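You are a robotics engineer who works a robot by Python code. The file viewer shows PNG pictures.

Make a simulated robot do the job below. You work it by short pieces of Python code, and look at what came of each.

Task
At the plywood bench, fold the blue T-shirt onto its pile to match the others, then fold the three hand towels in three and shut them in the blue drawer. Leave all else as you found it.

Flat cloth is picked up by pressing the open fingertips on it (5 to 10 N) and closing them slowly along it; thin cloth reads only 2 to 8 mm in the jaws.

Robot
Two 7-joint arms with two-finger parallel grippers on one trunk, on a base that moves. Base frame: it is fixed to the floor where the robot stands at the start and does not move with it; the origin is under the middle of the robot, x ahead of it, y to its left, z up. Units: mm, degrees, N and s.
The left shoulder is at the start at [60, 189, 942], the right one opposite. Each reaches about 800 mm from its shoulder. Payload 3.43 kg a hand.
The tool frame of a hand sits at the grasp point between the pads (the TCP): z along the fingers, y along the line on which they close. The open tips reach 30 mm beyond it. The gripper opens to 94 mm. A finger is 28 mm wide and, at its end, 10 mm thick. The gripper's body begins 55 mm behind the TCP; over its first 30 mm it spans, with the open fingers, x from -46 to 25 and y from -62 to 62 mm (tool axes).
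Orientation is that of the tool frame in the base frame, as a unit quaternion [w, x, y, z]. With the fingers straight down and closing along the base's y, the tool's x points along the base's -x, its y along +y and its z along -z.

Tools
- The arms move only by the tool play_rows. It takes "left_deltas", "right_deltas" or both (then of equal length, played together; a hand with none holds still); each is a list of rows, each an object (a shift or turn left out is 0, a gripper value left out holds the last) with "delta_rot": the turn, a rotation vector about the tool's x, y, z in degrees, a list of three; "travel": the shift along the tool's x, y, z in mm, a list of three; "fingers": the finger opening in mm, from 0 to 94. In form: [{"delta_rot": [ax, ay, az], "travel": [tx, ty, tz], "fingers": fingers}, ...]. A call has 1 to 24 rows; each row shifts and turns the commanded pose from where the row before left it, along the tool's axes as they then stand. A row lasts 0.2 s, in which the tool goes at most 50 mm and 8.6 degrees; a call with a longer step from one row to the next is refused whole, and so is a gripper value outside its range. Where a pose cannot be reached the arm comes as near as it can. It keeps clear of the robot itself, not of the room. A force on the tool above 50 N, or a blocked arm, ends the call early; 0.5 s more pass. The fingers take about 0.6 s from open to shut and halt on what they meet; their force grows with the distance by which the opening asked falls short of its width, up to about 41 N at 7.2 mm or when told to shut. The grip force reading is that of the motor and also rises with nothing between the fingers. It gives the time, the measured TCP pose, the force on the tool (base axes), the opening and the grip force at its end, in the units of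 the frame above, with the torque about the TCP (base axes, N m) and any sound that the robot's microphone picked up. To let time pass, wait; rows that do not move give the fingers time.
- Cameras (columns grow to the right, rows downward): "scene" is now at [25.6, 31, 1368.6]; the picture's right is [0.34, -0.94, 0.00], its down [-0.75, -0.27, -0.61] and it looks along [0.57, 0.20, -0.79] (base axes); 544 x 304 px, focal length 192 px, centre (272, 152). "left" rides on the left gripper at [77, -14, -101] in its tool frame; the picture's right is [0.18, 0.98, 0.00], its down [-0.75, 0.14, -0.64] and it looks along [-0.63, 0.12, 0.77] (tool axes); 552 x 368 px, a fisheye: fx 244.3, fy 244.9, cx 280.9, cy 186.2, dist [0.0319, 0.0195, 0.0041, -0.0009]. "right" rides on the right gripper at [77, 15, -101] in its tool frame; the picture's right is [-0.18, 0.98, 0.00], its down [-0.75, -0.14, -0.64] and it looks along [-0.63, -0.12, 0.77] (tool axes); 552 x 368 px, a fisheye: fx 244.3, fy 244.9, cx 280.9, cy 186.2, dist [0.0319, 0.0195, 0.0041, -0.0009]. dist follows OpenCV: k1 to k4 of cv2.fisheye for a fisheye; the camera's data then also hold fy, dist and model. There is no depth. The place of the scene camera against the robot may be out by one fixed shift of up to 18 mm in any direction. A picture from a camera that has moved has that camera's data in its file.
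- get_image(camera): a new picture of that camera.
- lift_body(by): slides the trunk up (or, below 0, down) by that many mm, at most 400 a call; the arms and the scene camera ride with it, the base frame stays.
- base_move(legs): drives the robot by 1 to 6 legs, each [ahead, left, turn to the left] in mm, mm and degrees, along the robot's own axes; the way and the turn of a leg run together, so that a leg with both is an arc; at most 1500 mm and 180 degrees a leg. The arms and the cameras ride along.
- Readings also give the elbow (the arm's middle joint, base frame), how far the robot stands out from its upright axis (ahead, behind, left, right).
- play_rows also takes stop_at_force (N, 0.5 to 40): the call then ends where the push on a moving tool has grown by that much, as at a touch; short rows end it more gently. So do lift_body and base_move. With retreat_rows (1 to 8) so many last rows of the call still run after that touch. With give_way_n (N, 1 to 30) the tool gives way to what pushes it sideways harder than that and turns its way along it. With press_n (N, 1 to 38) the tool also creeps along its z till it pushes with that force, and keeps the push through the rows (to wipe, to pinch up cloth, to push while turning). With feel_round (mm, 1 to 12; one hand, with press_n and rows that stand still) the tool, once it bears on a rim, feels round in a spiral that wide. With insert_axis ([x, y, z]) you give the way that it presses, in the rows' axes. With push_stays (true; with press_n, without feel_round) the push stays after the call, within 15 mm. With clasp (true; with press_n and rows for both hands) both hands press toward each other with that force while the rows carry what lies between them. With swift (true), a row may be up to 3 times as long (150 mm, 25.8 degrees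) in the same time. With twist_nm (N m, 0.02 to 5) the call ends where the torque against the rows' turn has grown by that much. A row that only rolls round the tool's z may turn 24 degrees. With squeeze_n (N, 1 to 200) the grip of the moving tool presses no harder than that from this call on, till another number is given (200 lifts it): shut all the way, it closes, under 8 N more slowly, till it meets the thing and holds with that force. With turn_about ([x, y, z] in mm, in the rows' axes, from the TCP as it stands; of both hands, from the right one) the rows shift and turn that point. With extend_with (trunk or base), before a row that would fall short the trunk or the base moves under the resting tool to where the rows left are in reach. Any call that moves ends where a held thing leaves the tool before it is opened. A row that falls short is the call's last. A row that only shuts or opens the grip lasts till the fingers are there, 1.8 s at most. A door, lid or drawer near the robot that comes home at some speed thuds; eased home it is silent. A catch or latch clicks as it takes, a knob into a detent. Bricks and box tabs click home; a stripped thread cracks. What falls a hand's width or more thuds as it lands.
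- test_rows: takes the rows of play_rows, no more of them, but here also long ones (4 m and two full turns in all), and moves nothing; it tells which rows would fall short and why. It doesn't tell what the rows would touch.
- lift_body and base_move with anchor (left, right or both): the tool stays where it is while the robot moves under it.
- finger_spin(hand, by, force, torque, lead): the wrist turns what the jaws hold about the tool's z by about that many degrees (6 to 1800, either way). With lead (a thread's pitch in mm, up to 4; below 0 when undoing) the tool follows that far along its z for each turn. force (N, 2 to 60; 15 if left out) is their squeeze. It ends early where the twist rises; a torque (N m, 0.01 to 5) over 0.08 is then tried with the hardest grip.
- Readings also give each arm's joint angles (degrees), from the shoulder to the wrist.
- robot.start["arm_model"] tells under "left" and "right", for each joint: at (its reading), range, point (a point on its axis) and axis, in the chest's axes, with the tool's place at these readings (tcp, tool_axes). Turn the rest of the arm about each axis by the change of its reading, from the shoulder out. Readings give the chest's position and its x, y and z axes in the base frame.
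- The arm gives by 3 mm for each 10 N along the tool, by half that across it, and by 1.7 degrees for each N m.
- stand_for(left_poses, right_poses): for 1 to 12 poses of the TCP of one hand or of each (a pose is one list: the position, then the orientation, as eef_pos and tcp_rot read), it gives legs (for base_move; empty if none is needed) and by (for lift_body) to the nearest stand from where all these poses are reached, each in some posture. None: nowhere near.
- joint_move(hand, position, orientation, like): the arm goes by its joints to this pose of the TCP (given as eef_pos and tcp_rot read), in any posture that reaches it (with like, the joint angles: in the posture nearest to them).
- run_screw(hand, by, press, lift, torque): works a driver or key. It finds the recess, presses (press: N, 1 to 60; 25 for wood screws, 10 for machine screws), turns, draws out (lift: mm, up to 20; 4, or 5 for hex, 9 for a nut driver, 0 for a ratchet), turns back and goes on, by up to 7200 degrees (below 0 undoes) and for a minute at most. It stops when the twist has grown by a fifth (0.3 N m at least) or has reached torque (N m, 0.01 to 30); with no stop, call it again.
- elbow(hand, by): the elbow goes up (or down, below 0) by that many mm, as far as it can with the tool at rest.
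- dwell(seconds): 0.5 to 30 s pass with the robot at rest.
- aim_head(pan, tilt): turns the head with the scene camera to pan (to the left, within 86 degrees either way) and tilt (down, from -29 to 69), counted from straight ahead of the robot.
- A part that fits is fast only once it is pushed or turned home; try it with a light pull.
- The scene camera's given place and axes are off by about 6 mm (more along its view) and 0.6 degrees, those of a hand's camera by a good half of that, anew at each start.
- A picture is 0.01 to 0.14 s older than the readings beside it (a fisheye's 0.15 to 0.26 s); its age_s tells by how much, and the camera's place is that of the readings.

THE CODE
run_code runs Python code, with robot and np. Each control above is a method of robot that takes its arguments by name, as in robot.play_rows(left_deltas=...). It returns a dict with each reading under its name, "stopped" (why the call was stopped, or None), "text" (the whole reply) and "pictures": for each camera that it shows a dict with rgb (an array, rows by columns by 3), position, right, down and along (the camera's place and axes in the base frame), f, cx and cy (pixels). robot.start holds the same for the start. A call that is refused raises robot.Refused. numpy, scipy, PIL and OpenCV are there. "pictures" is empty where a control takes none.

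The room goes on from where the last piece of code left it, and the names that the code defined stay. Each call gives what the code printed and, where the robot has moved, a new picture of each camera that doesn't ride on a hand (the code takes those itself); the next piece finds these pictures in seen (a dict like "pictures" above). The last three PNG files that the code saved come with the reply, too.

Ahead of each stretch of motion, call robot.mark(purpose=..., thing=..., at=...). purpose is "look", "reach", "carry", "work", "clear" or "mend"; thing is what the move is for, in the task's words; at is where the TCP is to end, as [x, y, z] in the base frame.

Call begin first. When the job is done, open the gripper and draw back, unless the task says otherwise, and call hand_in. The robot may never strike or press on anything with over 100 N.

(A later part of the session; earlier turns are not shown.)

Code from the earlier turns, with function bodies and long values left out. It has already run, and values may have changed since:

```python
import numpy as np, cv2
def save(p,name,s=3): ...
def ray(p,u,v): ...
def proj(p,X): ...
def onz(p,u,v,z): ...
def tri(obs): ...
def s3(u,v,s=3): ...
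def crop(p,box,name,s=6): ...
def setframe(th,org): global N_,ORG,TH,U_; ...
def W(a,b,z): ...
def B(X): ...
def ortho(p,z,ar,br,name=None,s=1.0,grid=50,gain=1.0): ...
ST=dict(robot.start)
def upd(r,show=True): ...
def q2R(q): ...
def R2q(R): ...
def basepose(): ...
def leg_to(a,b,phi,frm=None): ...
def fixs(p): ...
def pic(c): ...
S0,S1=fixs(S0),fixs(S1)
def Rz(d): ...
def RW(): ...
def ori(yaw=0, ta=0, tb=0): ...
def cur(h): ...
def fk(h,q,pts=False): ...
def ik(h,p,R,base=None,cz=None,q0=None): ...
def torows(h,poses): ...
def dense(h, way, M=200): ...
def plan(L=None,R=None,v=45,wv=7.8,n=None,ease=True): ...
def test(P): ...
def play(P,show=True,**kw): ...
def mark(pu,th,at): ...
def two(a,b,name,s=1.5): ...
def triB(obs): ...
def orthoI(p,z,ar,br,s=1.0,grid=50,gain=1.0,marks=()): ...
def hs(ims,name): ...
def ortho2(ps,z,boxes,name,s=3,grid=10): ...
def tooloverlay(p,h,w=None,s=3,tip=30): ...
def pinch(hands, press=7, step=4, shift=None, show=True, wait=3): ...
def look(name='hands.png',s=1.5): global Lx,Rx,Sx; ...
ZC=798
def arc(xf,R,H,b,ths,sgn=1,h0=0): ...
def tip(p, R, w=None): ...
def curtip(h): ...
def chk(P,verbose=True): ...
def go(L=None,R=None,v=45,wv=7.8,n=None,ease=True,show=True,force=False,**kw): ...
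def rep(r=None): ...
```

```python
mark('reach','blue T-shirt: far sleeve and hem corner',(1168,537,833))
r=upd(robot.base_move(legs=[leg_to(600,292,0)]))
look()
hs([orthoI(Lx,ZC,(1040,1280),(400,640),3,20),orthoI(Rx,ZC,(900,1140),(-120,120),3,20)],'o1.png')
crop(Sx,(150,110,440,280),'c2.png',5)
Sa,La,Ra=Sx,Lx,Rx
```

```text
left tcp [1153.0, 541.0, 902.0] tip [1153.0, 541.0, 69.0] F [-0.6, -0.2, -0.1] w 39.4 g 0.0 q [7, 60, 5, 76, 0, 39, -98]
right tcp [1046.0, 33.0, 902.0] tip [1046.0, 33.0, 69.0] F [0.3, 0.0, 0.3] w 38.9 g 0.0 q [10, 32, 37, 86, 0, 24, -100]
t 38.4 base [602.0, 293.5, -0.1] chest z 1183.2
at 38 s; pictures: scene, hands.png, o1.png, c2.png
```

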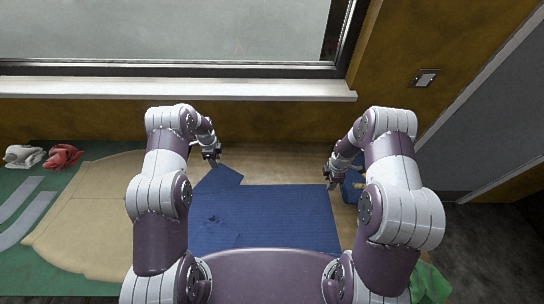

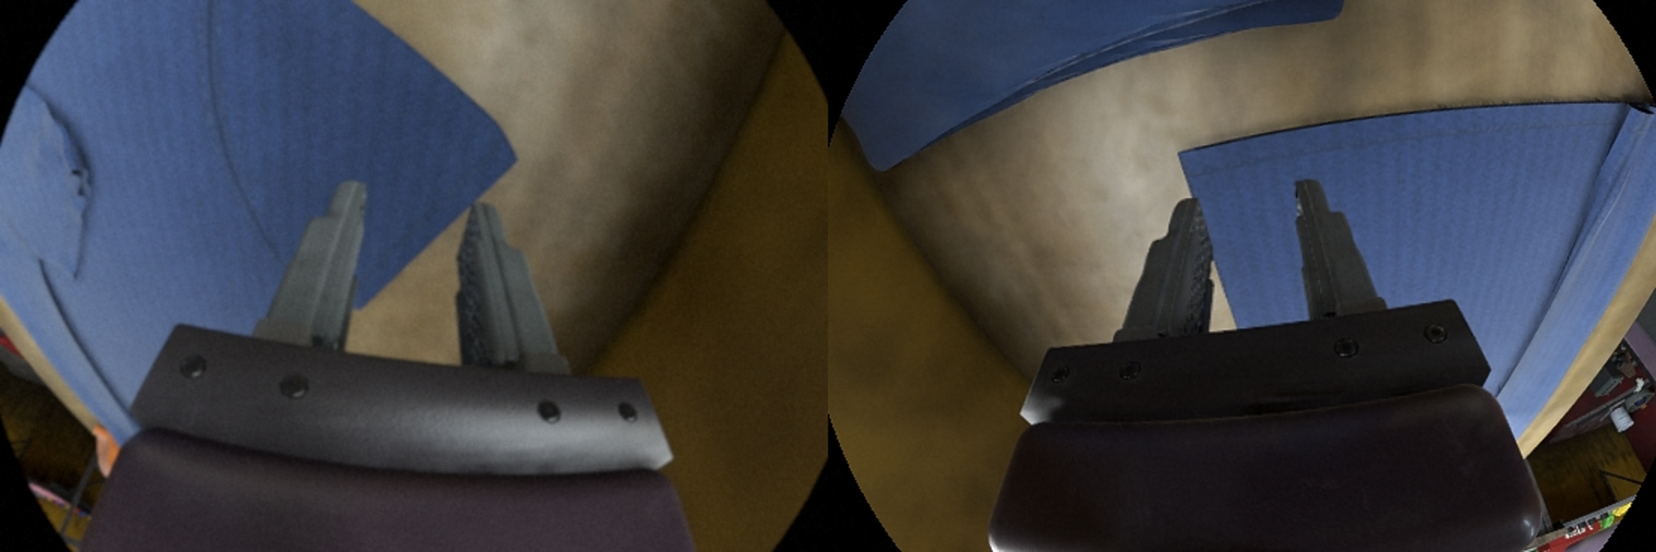

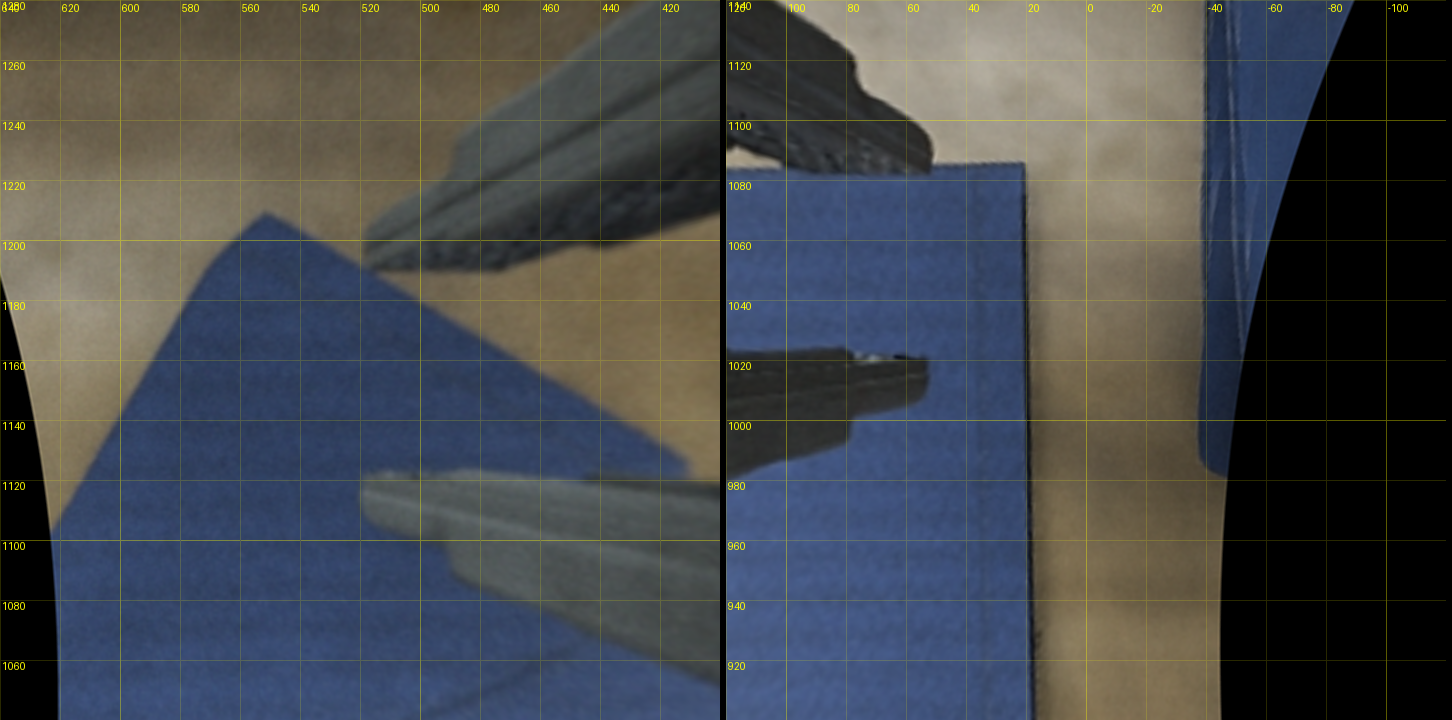

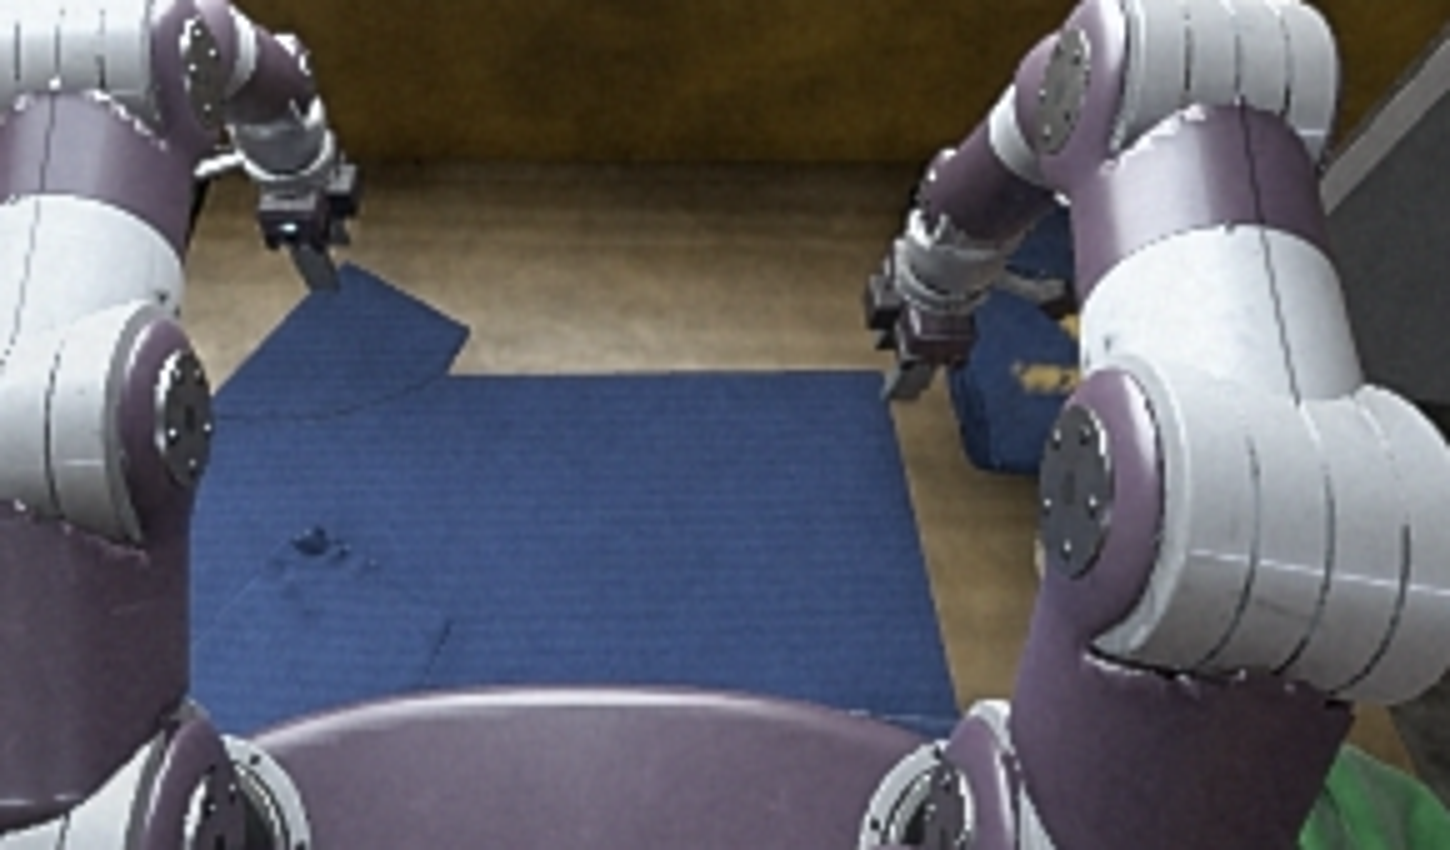

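```python
print('pile far-left',[B(onz(Ra,*s3(883-828,171,1.5),z)).round() for z in (798,815,830)],'near-left',[B(onz(Ra,*s3(1342-828,14,1.5),z)).round() for z in (798,815)])
print('wall',B(onz(La,*s3(720,170,1.5),798)).round(),B(onz(Ra,*s3(950-828,290,1.5),798)).round())
go(L=[((1168,547,870),),((1172,549,835),)],R=[((1055,43,870),),((1057,45,835),)],v=35,show=False)
mark('work','blue T-shirt: pinch the far side',(1152,549,832))
pinch(['left','right'],shift={'left':(-19,0,0),'right':(-19,0,0)})
look()
```

```text
pile far-left [array([1322.,  -39.,  798.]), array([1298.,  -40.,  815.]), array([1277.,  -40.,  830.])] near-left [array([983., -40., 798.]), array([987., -40., 815.])]
wall [1360.  586.  798.] [1339.   82.  798.]
left tcp [1153.0, 549.0, 831.0] tip [1153.0, 549.0, -2.0] F [1.1, 1.6, 6.9] w 4.1 g 24.7 q [8, 70, 6, 68, 0, 35, -98]
right tcp [1038.0, 45.0, 834.0] tip [1038.0, 45.0, 1.0] F [2.1, 0.2, 6.7] w 4.1 g 41.3 q [9, 42, 40, 81, -1, 16, -97]
t 42.9 base [601.9, 293.5, -0.1] chest z 1183.5
at 43 s; pictures: scene, hands.png
```

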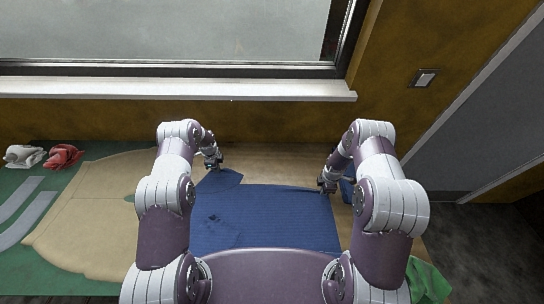

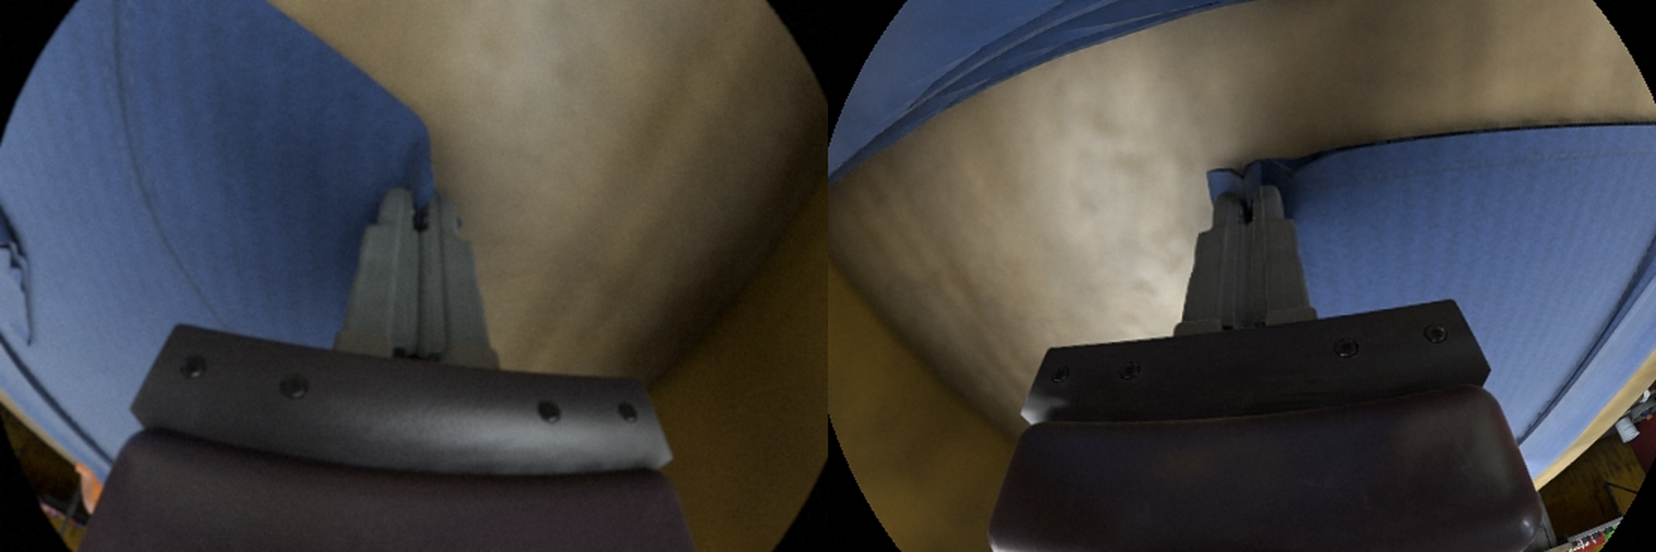

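```python
mark('work','blue T-shirt: fold the far side in',(802,549,850))
def arcT(xf,R,H,b,ths,leans,yaw,sgn=1,h0=0):
    return [tip((xf-sgn*R*np.cos(np.radians(t)),b,h0+H*np.sin(np.radians(t))),ori(yaw,l)) for t,l in zip(ths,leans)]
ths=[20,45,70,92,112]; ln=[0,0,4,10,16]
go(L=arcT(972,178,160,549,ths,ln,-90,-1),R=arcT(977,59,50,44,ths,ln,90,-1,6),v=34,show=False)
r=upd(robot.base_move(legs=[leg_to(420,292,0)],anchor='both'))
look()
crop(Sx,(150,110,390,250),'c2.png',6)
ortho(Sx,ZC,(550,1300),(-200,800),'o1.png',1.2);
```

```text
left hand would fall short: row 12 (row 12: joint 2, 7 at its end (1 is at the shoulder); short by 6.0 mm and 1.0 degrees; another posture of the arm reaches the last pose; with extend_with the robot looks for a place from which the rows are in reach)
Traceback (most recent call last):
  File "code21", line 6, in <module>
    go(L=arcT(972,178,160,549,ths,ln,-90,-1),R=arcT(977,59,50,44,ths,ln,90,-1,6),v=34,show=False)
    ~~^^^^^^^^^^^^^^^^^^^^^^^^^^^^^^^^^^^^^^^^^^^^^^^^^^^^^^^^^^^^^^^^^^^^^^^^^^^^^^^^^^^^^^^^^^^
  File "code16", line 10, in go
    if not force and not chk(P): raise RuntimeError('out of reach, nothing moved')
                                 ^^^^^^^^^^^^^^^^^^^^^^^^^^^^^^^^^^^^^^^^^^^^^^^^^
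RuntimeError: out of reach, nothing moved
at 43 s; pictures: scene
```

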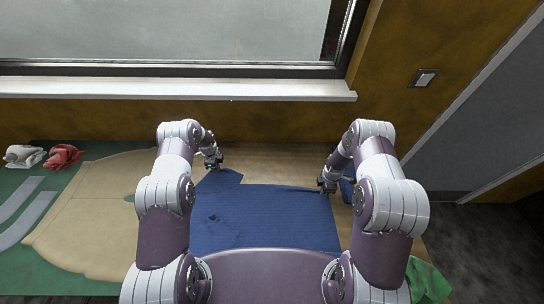

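```python
ths=[20,45,70,94]; ln=[0,0,0,0]
go(L=arcT(972,178,160,549,ths,ln,-90,-1),R=arcT(977,59,50,44,ths,ln,90,-1,6),v=34,show=False)
r=upd(robot.base_move(legs=[leg_to(400,292,0)],anchor='both'))
look()
crop(Sx,(150,110,390,250),'c2.png',6)
ths=[115,140,160]; 
P=plan(L=arcT(972,176,160,549,ths,[10,20,26],-90,-1)+[tip((802,549,24),ori(-90,28))],R=arcT(977,59,50,44,ths,[10,22,32],90,-1,6)+[tip((917,44,17),ori(90,38))],v=30); print(chk(P))
```

```text
left tcp [957.0, 548.0, 989.0] tip [957.0, 548.0, 156.0] F [0.0, -0.1, -0.3] w 3.5 g 41.3 q [8, 51, 5, 76, 0, 49, -98]
right tcp [970.0, 44.0, 886.0] tip [970.0, 44.0, 53.0] F [0.3, 0.0, 0.1] w 3.8 g 40.7 q [6, 59, 20, 56, 0, 45, -96]
t 50.2 base [396.0, 291.5, -0.2] chest z 1183.4
left hand would fall short: row 7, 8, 9 (row 7: joint 3, 7 at its end (1 is at the shoulder); short by 11.0 mm and 1.0 degrees; another posture of the arm reaches the last pose; with extend_with the robot looks for a place from which the rows are in reach)
right hand would fall short: row 8, 9 (row 8: joint 3, 7 at its end (1 is at the shoulder); short by 10.0 mm and 5.0 degrees; another posture of the arm reaches the last pose; with extend_with the robot looks for a place from which the rows are in reach)
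False
at 50 s; pictures: scene, hands.png, c2.png
```

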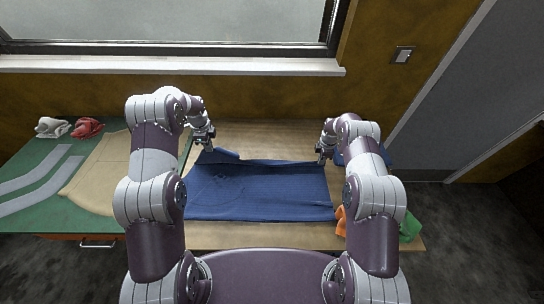

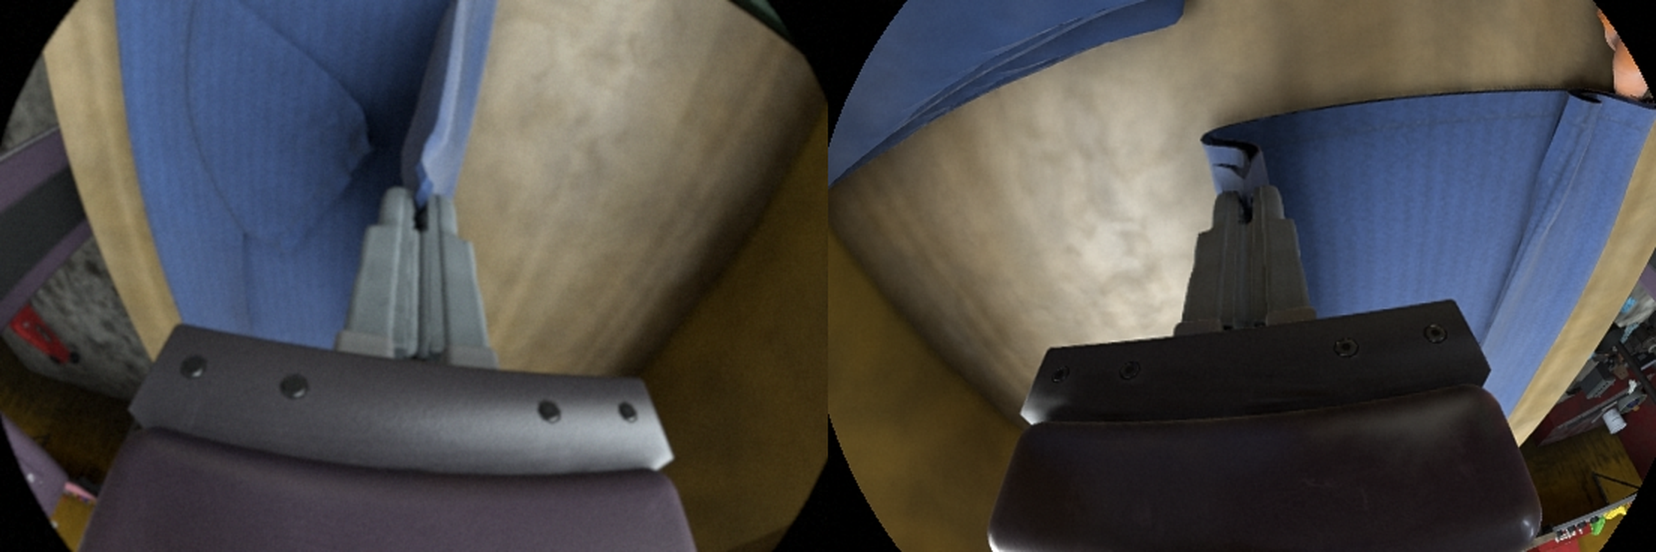

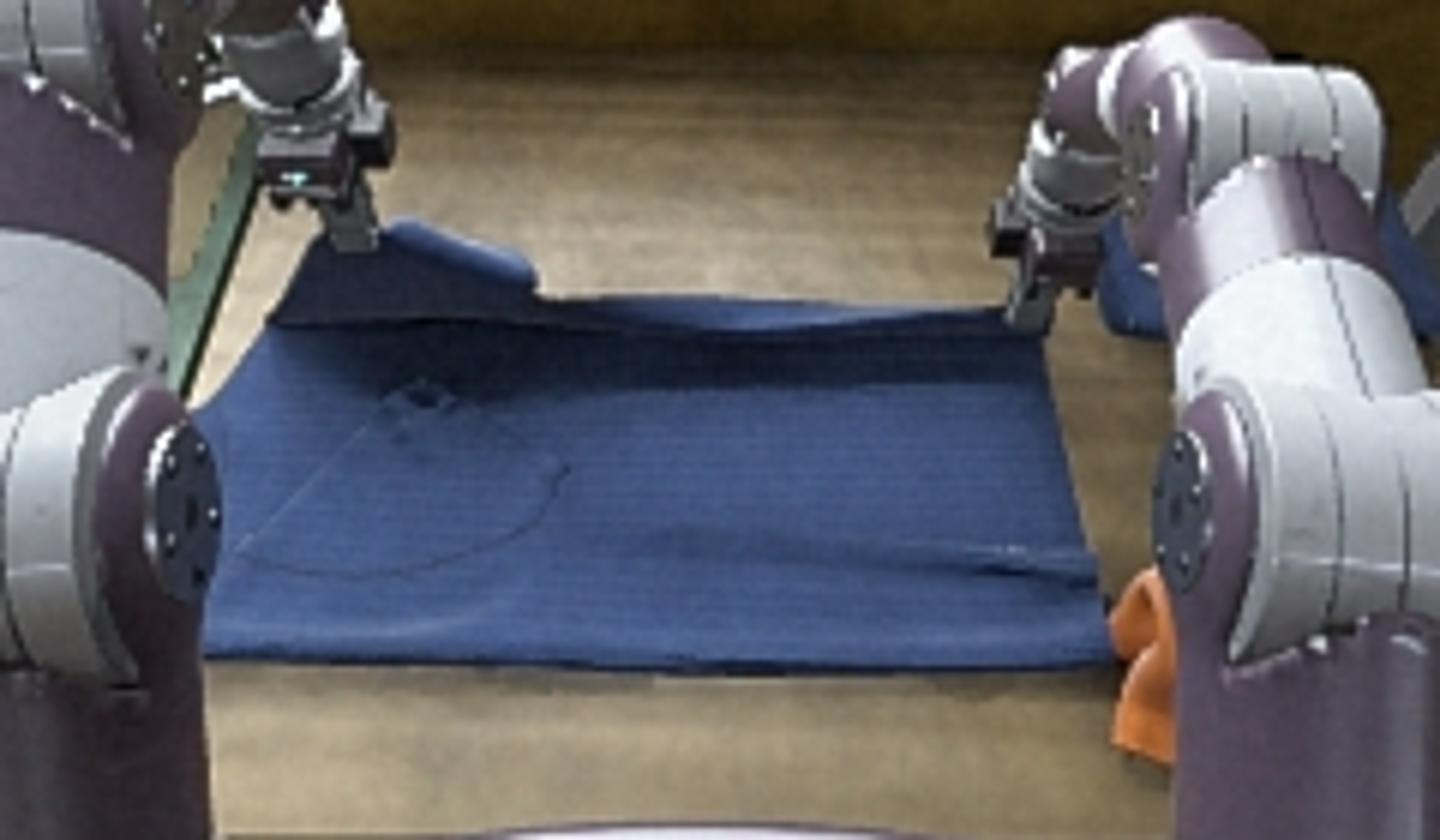

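```python
def shoulder(h,base=None):
    b=basepose() if base is None else base; s=Rz(b[2])@np.array([59,189 if h=='left' else -189,0.]); return np.array([b[0]+s[0],b[1]+s[1]])
def orip(h,p,yaw,lean,base=None):
    d=np.array(p[:2],float)-shoulder(h,base); d/=np.linalg.norm(d); return ori(yaw,lean*d[0],lean*d[1])
def tp(h,p,yaw,lean=0,w=None,base=None): return tip(p,orip(h,p,yaw,lean,base),w)
def arcP(h,xf,R,H,b,ths,leans,yaw,sgn=1,h0=0):
    return [tp(h,(xf-sgn*R*np.cos(np.radians(t)),b,h0+H*np.sin(np.radians(t))),yaw,l) for t,l in zip(ths,leans)]
ths=[115,140,160]
Lw=arcP('left',972,176,160,549,ths,[10,20,26],-90,-1)+[tp('left',(802,549,24),-90,28)]
Rw=arcP('right',977,59,50,44,ths,[10,22,32],90,-1,6)+[tp('right',(917,44,17),90,38)]
go(Lw,Rw,v=30)
look()
crop(Sx,(150,110,390,250),'c2.png',6)
ortho(Sx,ZC+6,(550,1300),(-200,800),'o1.png',1.2);
```

```text
left tcp [787.0, 547.0, 854.0] tip [801.0, 549.0, 24.0] F [-0.3, -0.1, 0.1] w 3.5 g 41.4 q [12, 37, 41, 113, 0, -40, -101]
right tcp [899.0, 47.0, 844.0] tip [917.0, 44.0, 17.0] F [0.8, -0.3, 0.2] w 3.8 g 41.0 q [7, 38, 53, 83, 1, -32, -98]
t 52.8 base [396.0, 291.6, -0.2] chest z 1183.5
   err left [-0.7  0.3  0.1] [-0. -0. -0.]
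   err right [0.1 0.5 0.1] [-0.3  0.2 -0.2]
at 53 s; pictures: scene, hands.png, c2.png, o1.png
```

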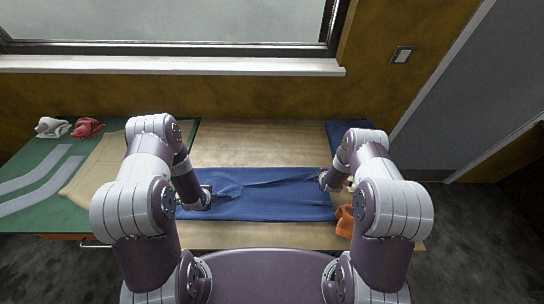

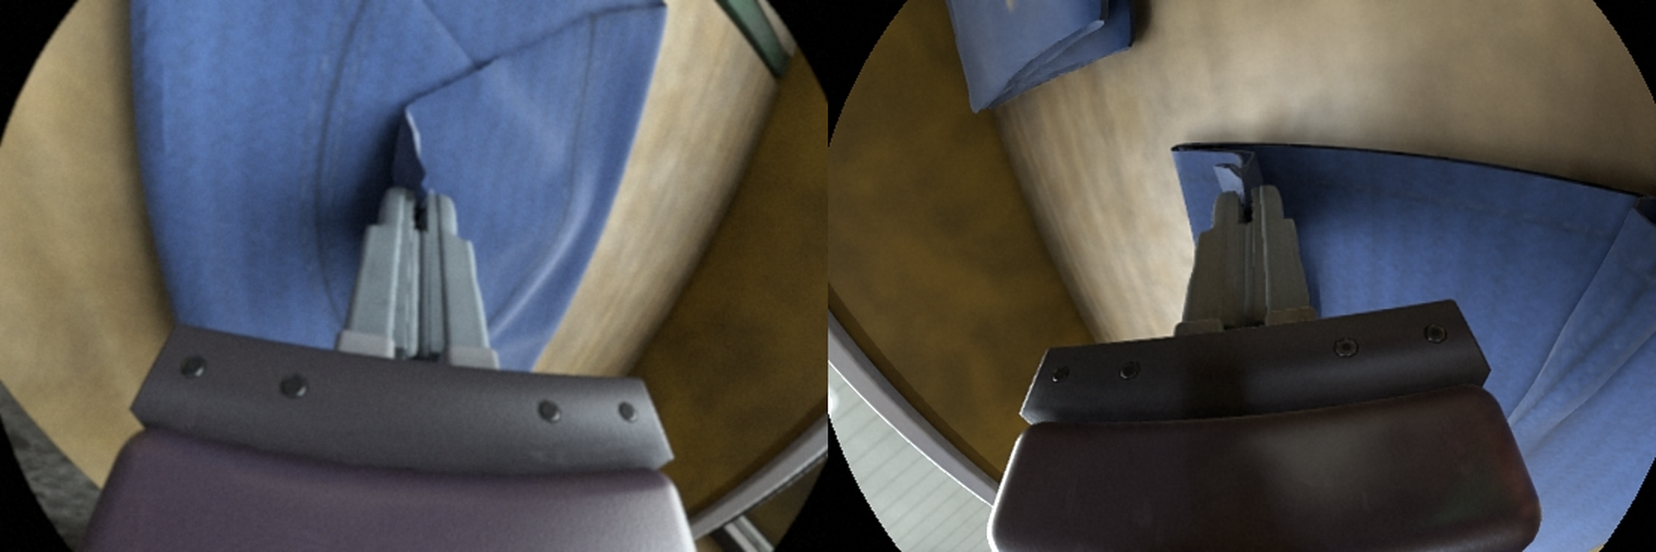

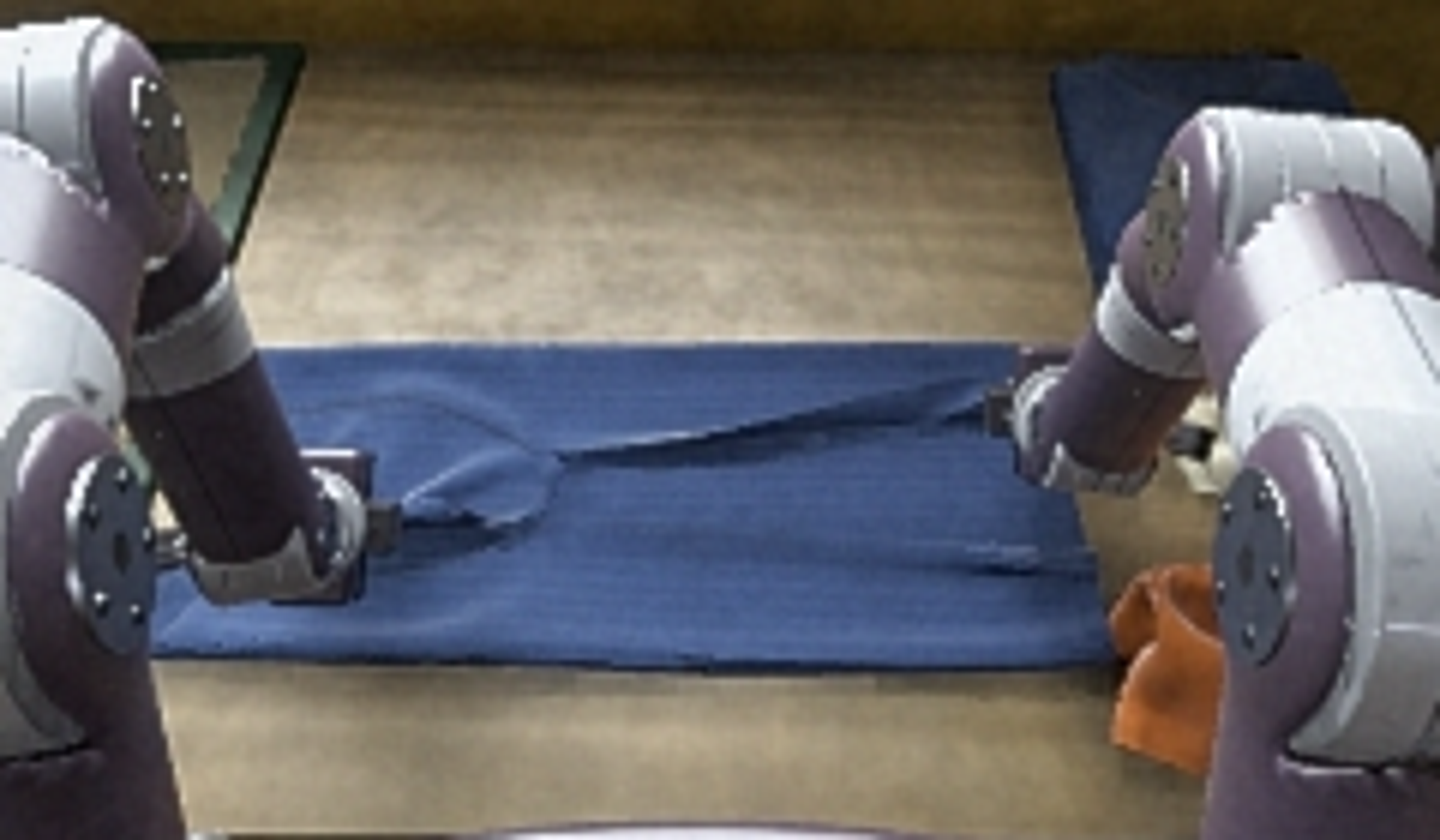

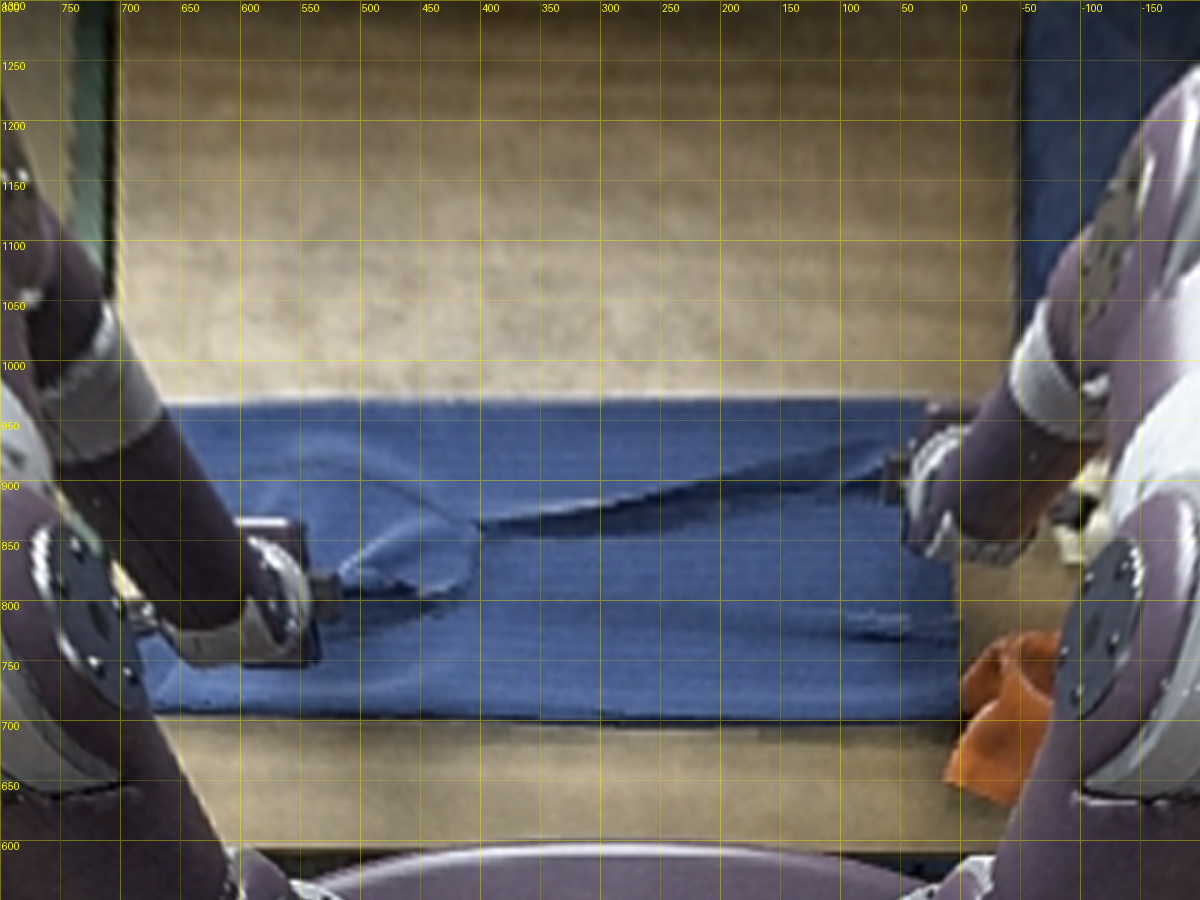

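```python
mark('clear','blue T-shirt: let go of the far side',(730,549,930))
Lw=[tp('left',(793,549,21),-90,24,18),tp('left',(768,549,19),-90,15,28),tp('left',(738,549,22),-90,6,36),tp('left',(730,549,100),-90,0,40)]
Rw=[tp('right',(908,44,15),90,32,18),tp('right',(884,44,13),90,20,28),tp('right',(850,44,14),90,8,36),tp('right',(830,48,100),90,0,40)]
go(Lw,Rw,v=22,wv=6)
look()
ortho(Sx,ZC+6,(550,1400),(-400,900),'o1.png',1.2);
Sb,Lb,Rb=Sx,Lx,Rx
```

```text
left tcp [730.0, 549.0, 933.0] tip [730.0, 549.0, 100.0] F [0.0, 0.0, 0.1] w 38.6 g 0.1 q [14, 24, 27, 122, 1, 7, -105]
right tcp [829.0, 48.0, 932.0] tip [829.0, 48.0, 100.0] F [0.4, 0.0, -0.1] w 38.9 g 0.2 q [8, 30, 28, 98, 1, 23, -99]
t 56.4 base [396.0, 291.6, -0.2] chest z 1183.5
   err left [ 0.4 -0.2  0.3] [ 0.1 -0.1 -0.1]
   err right [-0.8 -0.3 -0.5] [ 0.2 -0.3  0.2]
at 56 s; pictures: scene, hands.png, o1.png
```

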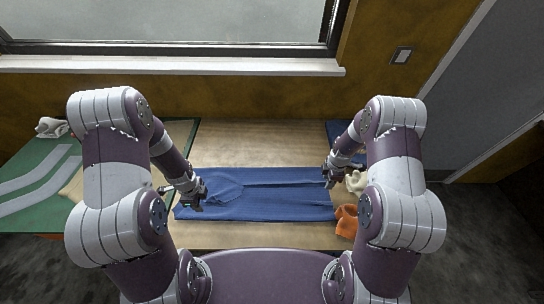

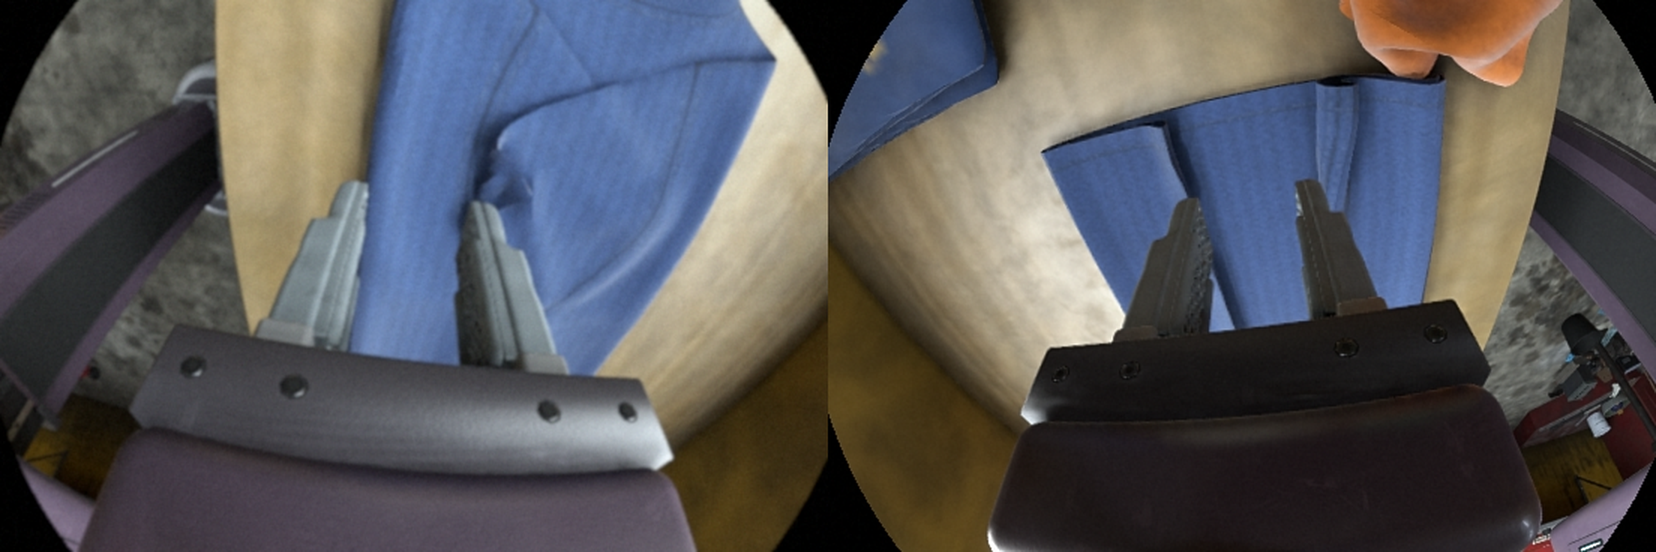

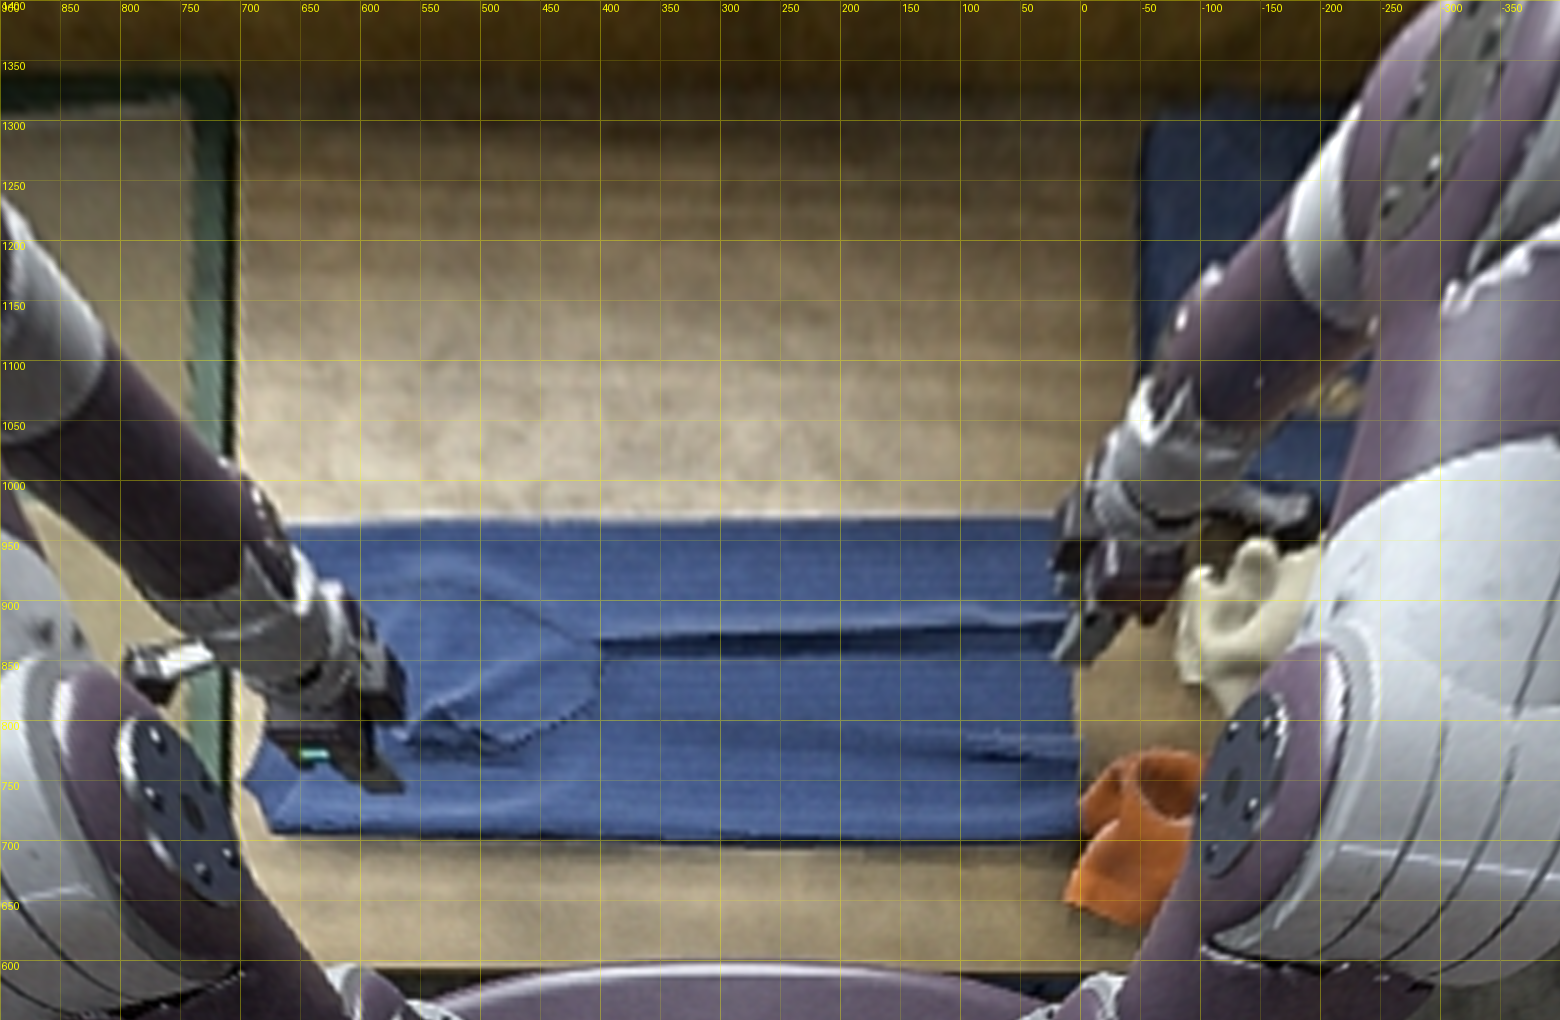

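```python
crop(Rb,(120,30,440,230),'c1.png',5)
hs([orthoI(Rb,ZC,(660,1020),(-40,200),2.5,20),orthoI(Lb,ZC+4,(660,1020),(450,750),2.5,20)],'o1.png')
hs([orthoI(p,z,(930,1350),(-360,-10),1.5,50) for p,z in ((S0,825),(Sb,825),(Sa,825))],'o2.png')
```

```text
at 56 s; pictures: c1.png, o1.png, o2.png
```

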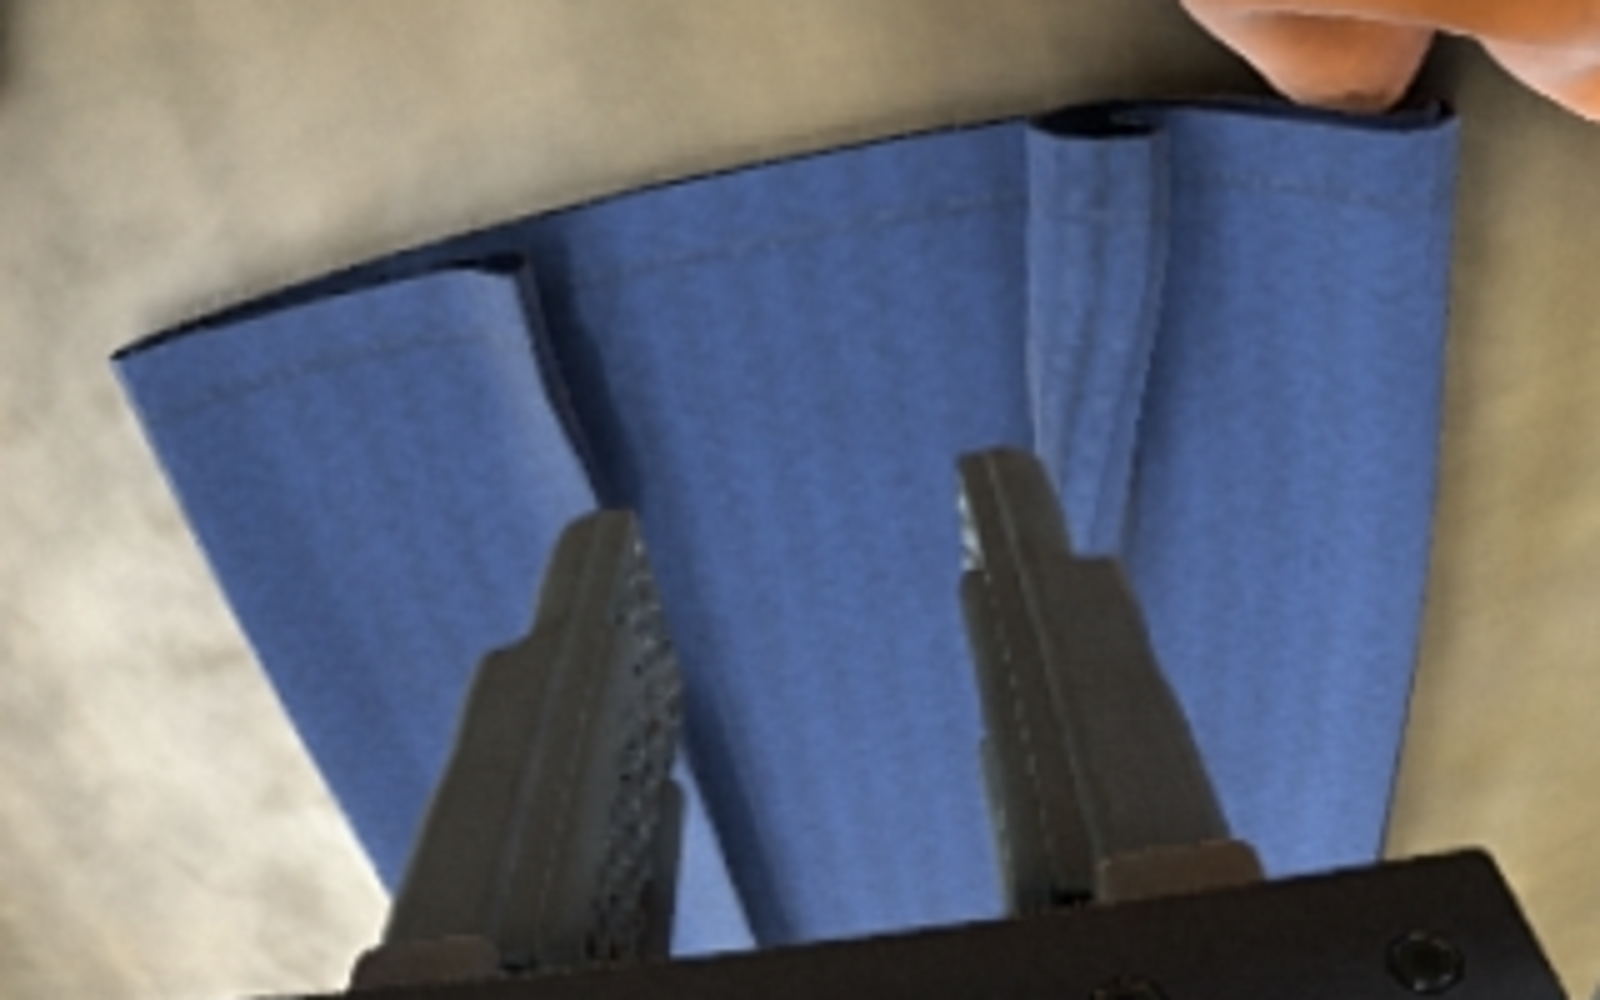

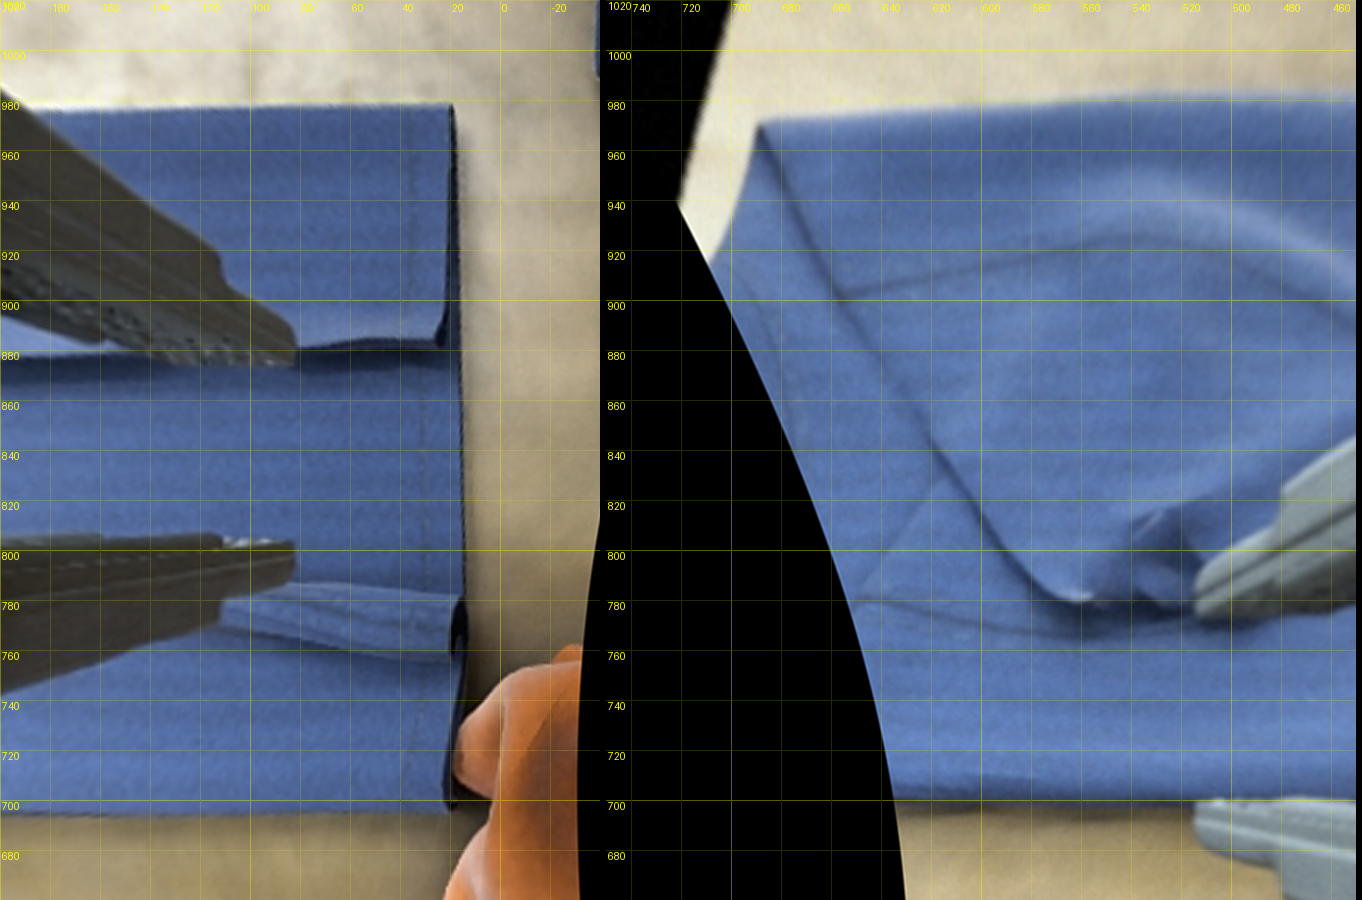

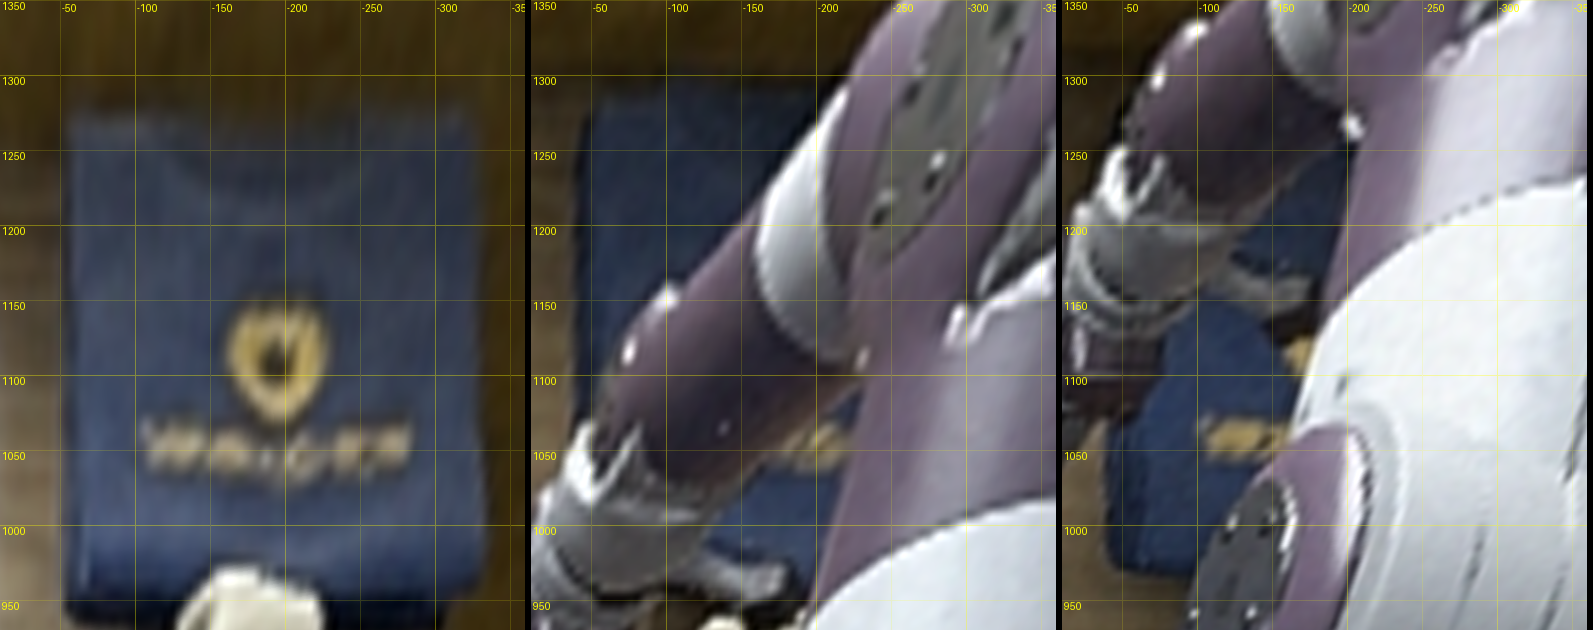

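```python
def armpts(h,q,base,cz):
    p,R,P=fk(h,q,True); pts=np.vstack([P[1],P[2],P[3],P[5],p-70*R[:,2],p+R@np.array([77,0,-101])])
    return pts@Rz(base[2]).T+np.array([base[0],base[1],cz])
def polyd(A,Bp):
    f=lambda X:np.vstack([np.linspace(X[i],X[i+1],8) for i in range(len(X)-1)])
    a,b=f(A),f(Bp); return np.linalg.norm(a[:,None]-b[None],axis=2).min()
def evalcfg(base,cz,cfgs):
    out=[]
    for (pl,Rl),(pr,Rr) in cfgs:
        ql,e1,r1=ik('left',pl,Rl,base,cz,[0,45,15,90,0,25,0]); qr,e2,r2=ik('right',pr,Rr,base,cz,[0,45,15,90,0,25,0])
        out.append((int(polyd(armpts('left',ql,base,cz),armpts('right',qr,base,cz))),round(e1+e2+4*(r1+r2)),int(ql[5]),int(qr[5])))
    return out
cf=[(((941,b,833+h),ori(0)),((735,b,833+h),ori(0))) for b,h in ((55,0),(165,220),(273,15))]
for base in ((470,130,0),(450,250,-25),(450,300,-30),(470,350,-40),(420,300,-35),(500,400,-45)):
    print(base,evalcfg(base,1183,cf))
print('sill',[B(tri([(S1,*s3(1032,150)),(Sa,356,96)])[0]).round()], 'switch',triB([(S1,*s3(1184,104)),(Sa,425,78)]))
```

```text
(470, 130, 0) [(94, 0, 34, -13), (123, 0, 48, 32), (106, 0, 20, 16)]
(450, 250, -25) [(126, 0, 35, 1), (128, 0, 46, 35), (130, 0, 14, 14)]
(450, 300, -30) [(133, 0, 39, 5), (128, 0, 47, 35), (123, 0, 14, 12)]
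(470, 350, -40) [(130, 0, 37, 9), (126, 0, 45, 36), (119, 0, 10, 10)]
(420, 300, -35) [(128, 0, 40, 13), (130, 0, 48, 40), (127, 0, 16, 19)]
(500, 400, -45) [(124, 0, 39, 11), (126, 0, 45, 35), (125, 0, 8, 6)]
sill [array([1346.,  -99., 1097.])] switch (array([1362.1, -359.5, 1172.6]), [1.0, 1.0])
at 56 s; pictures: none, as the robot has not moved
```

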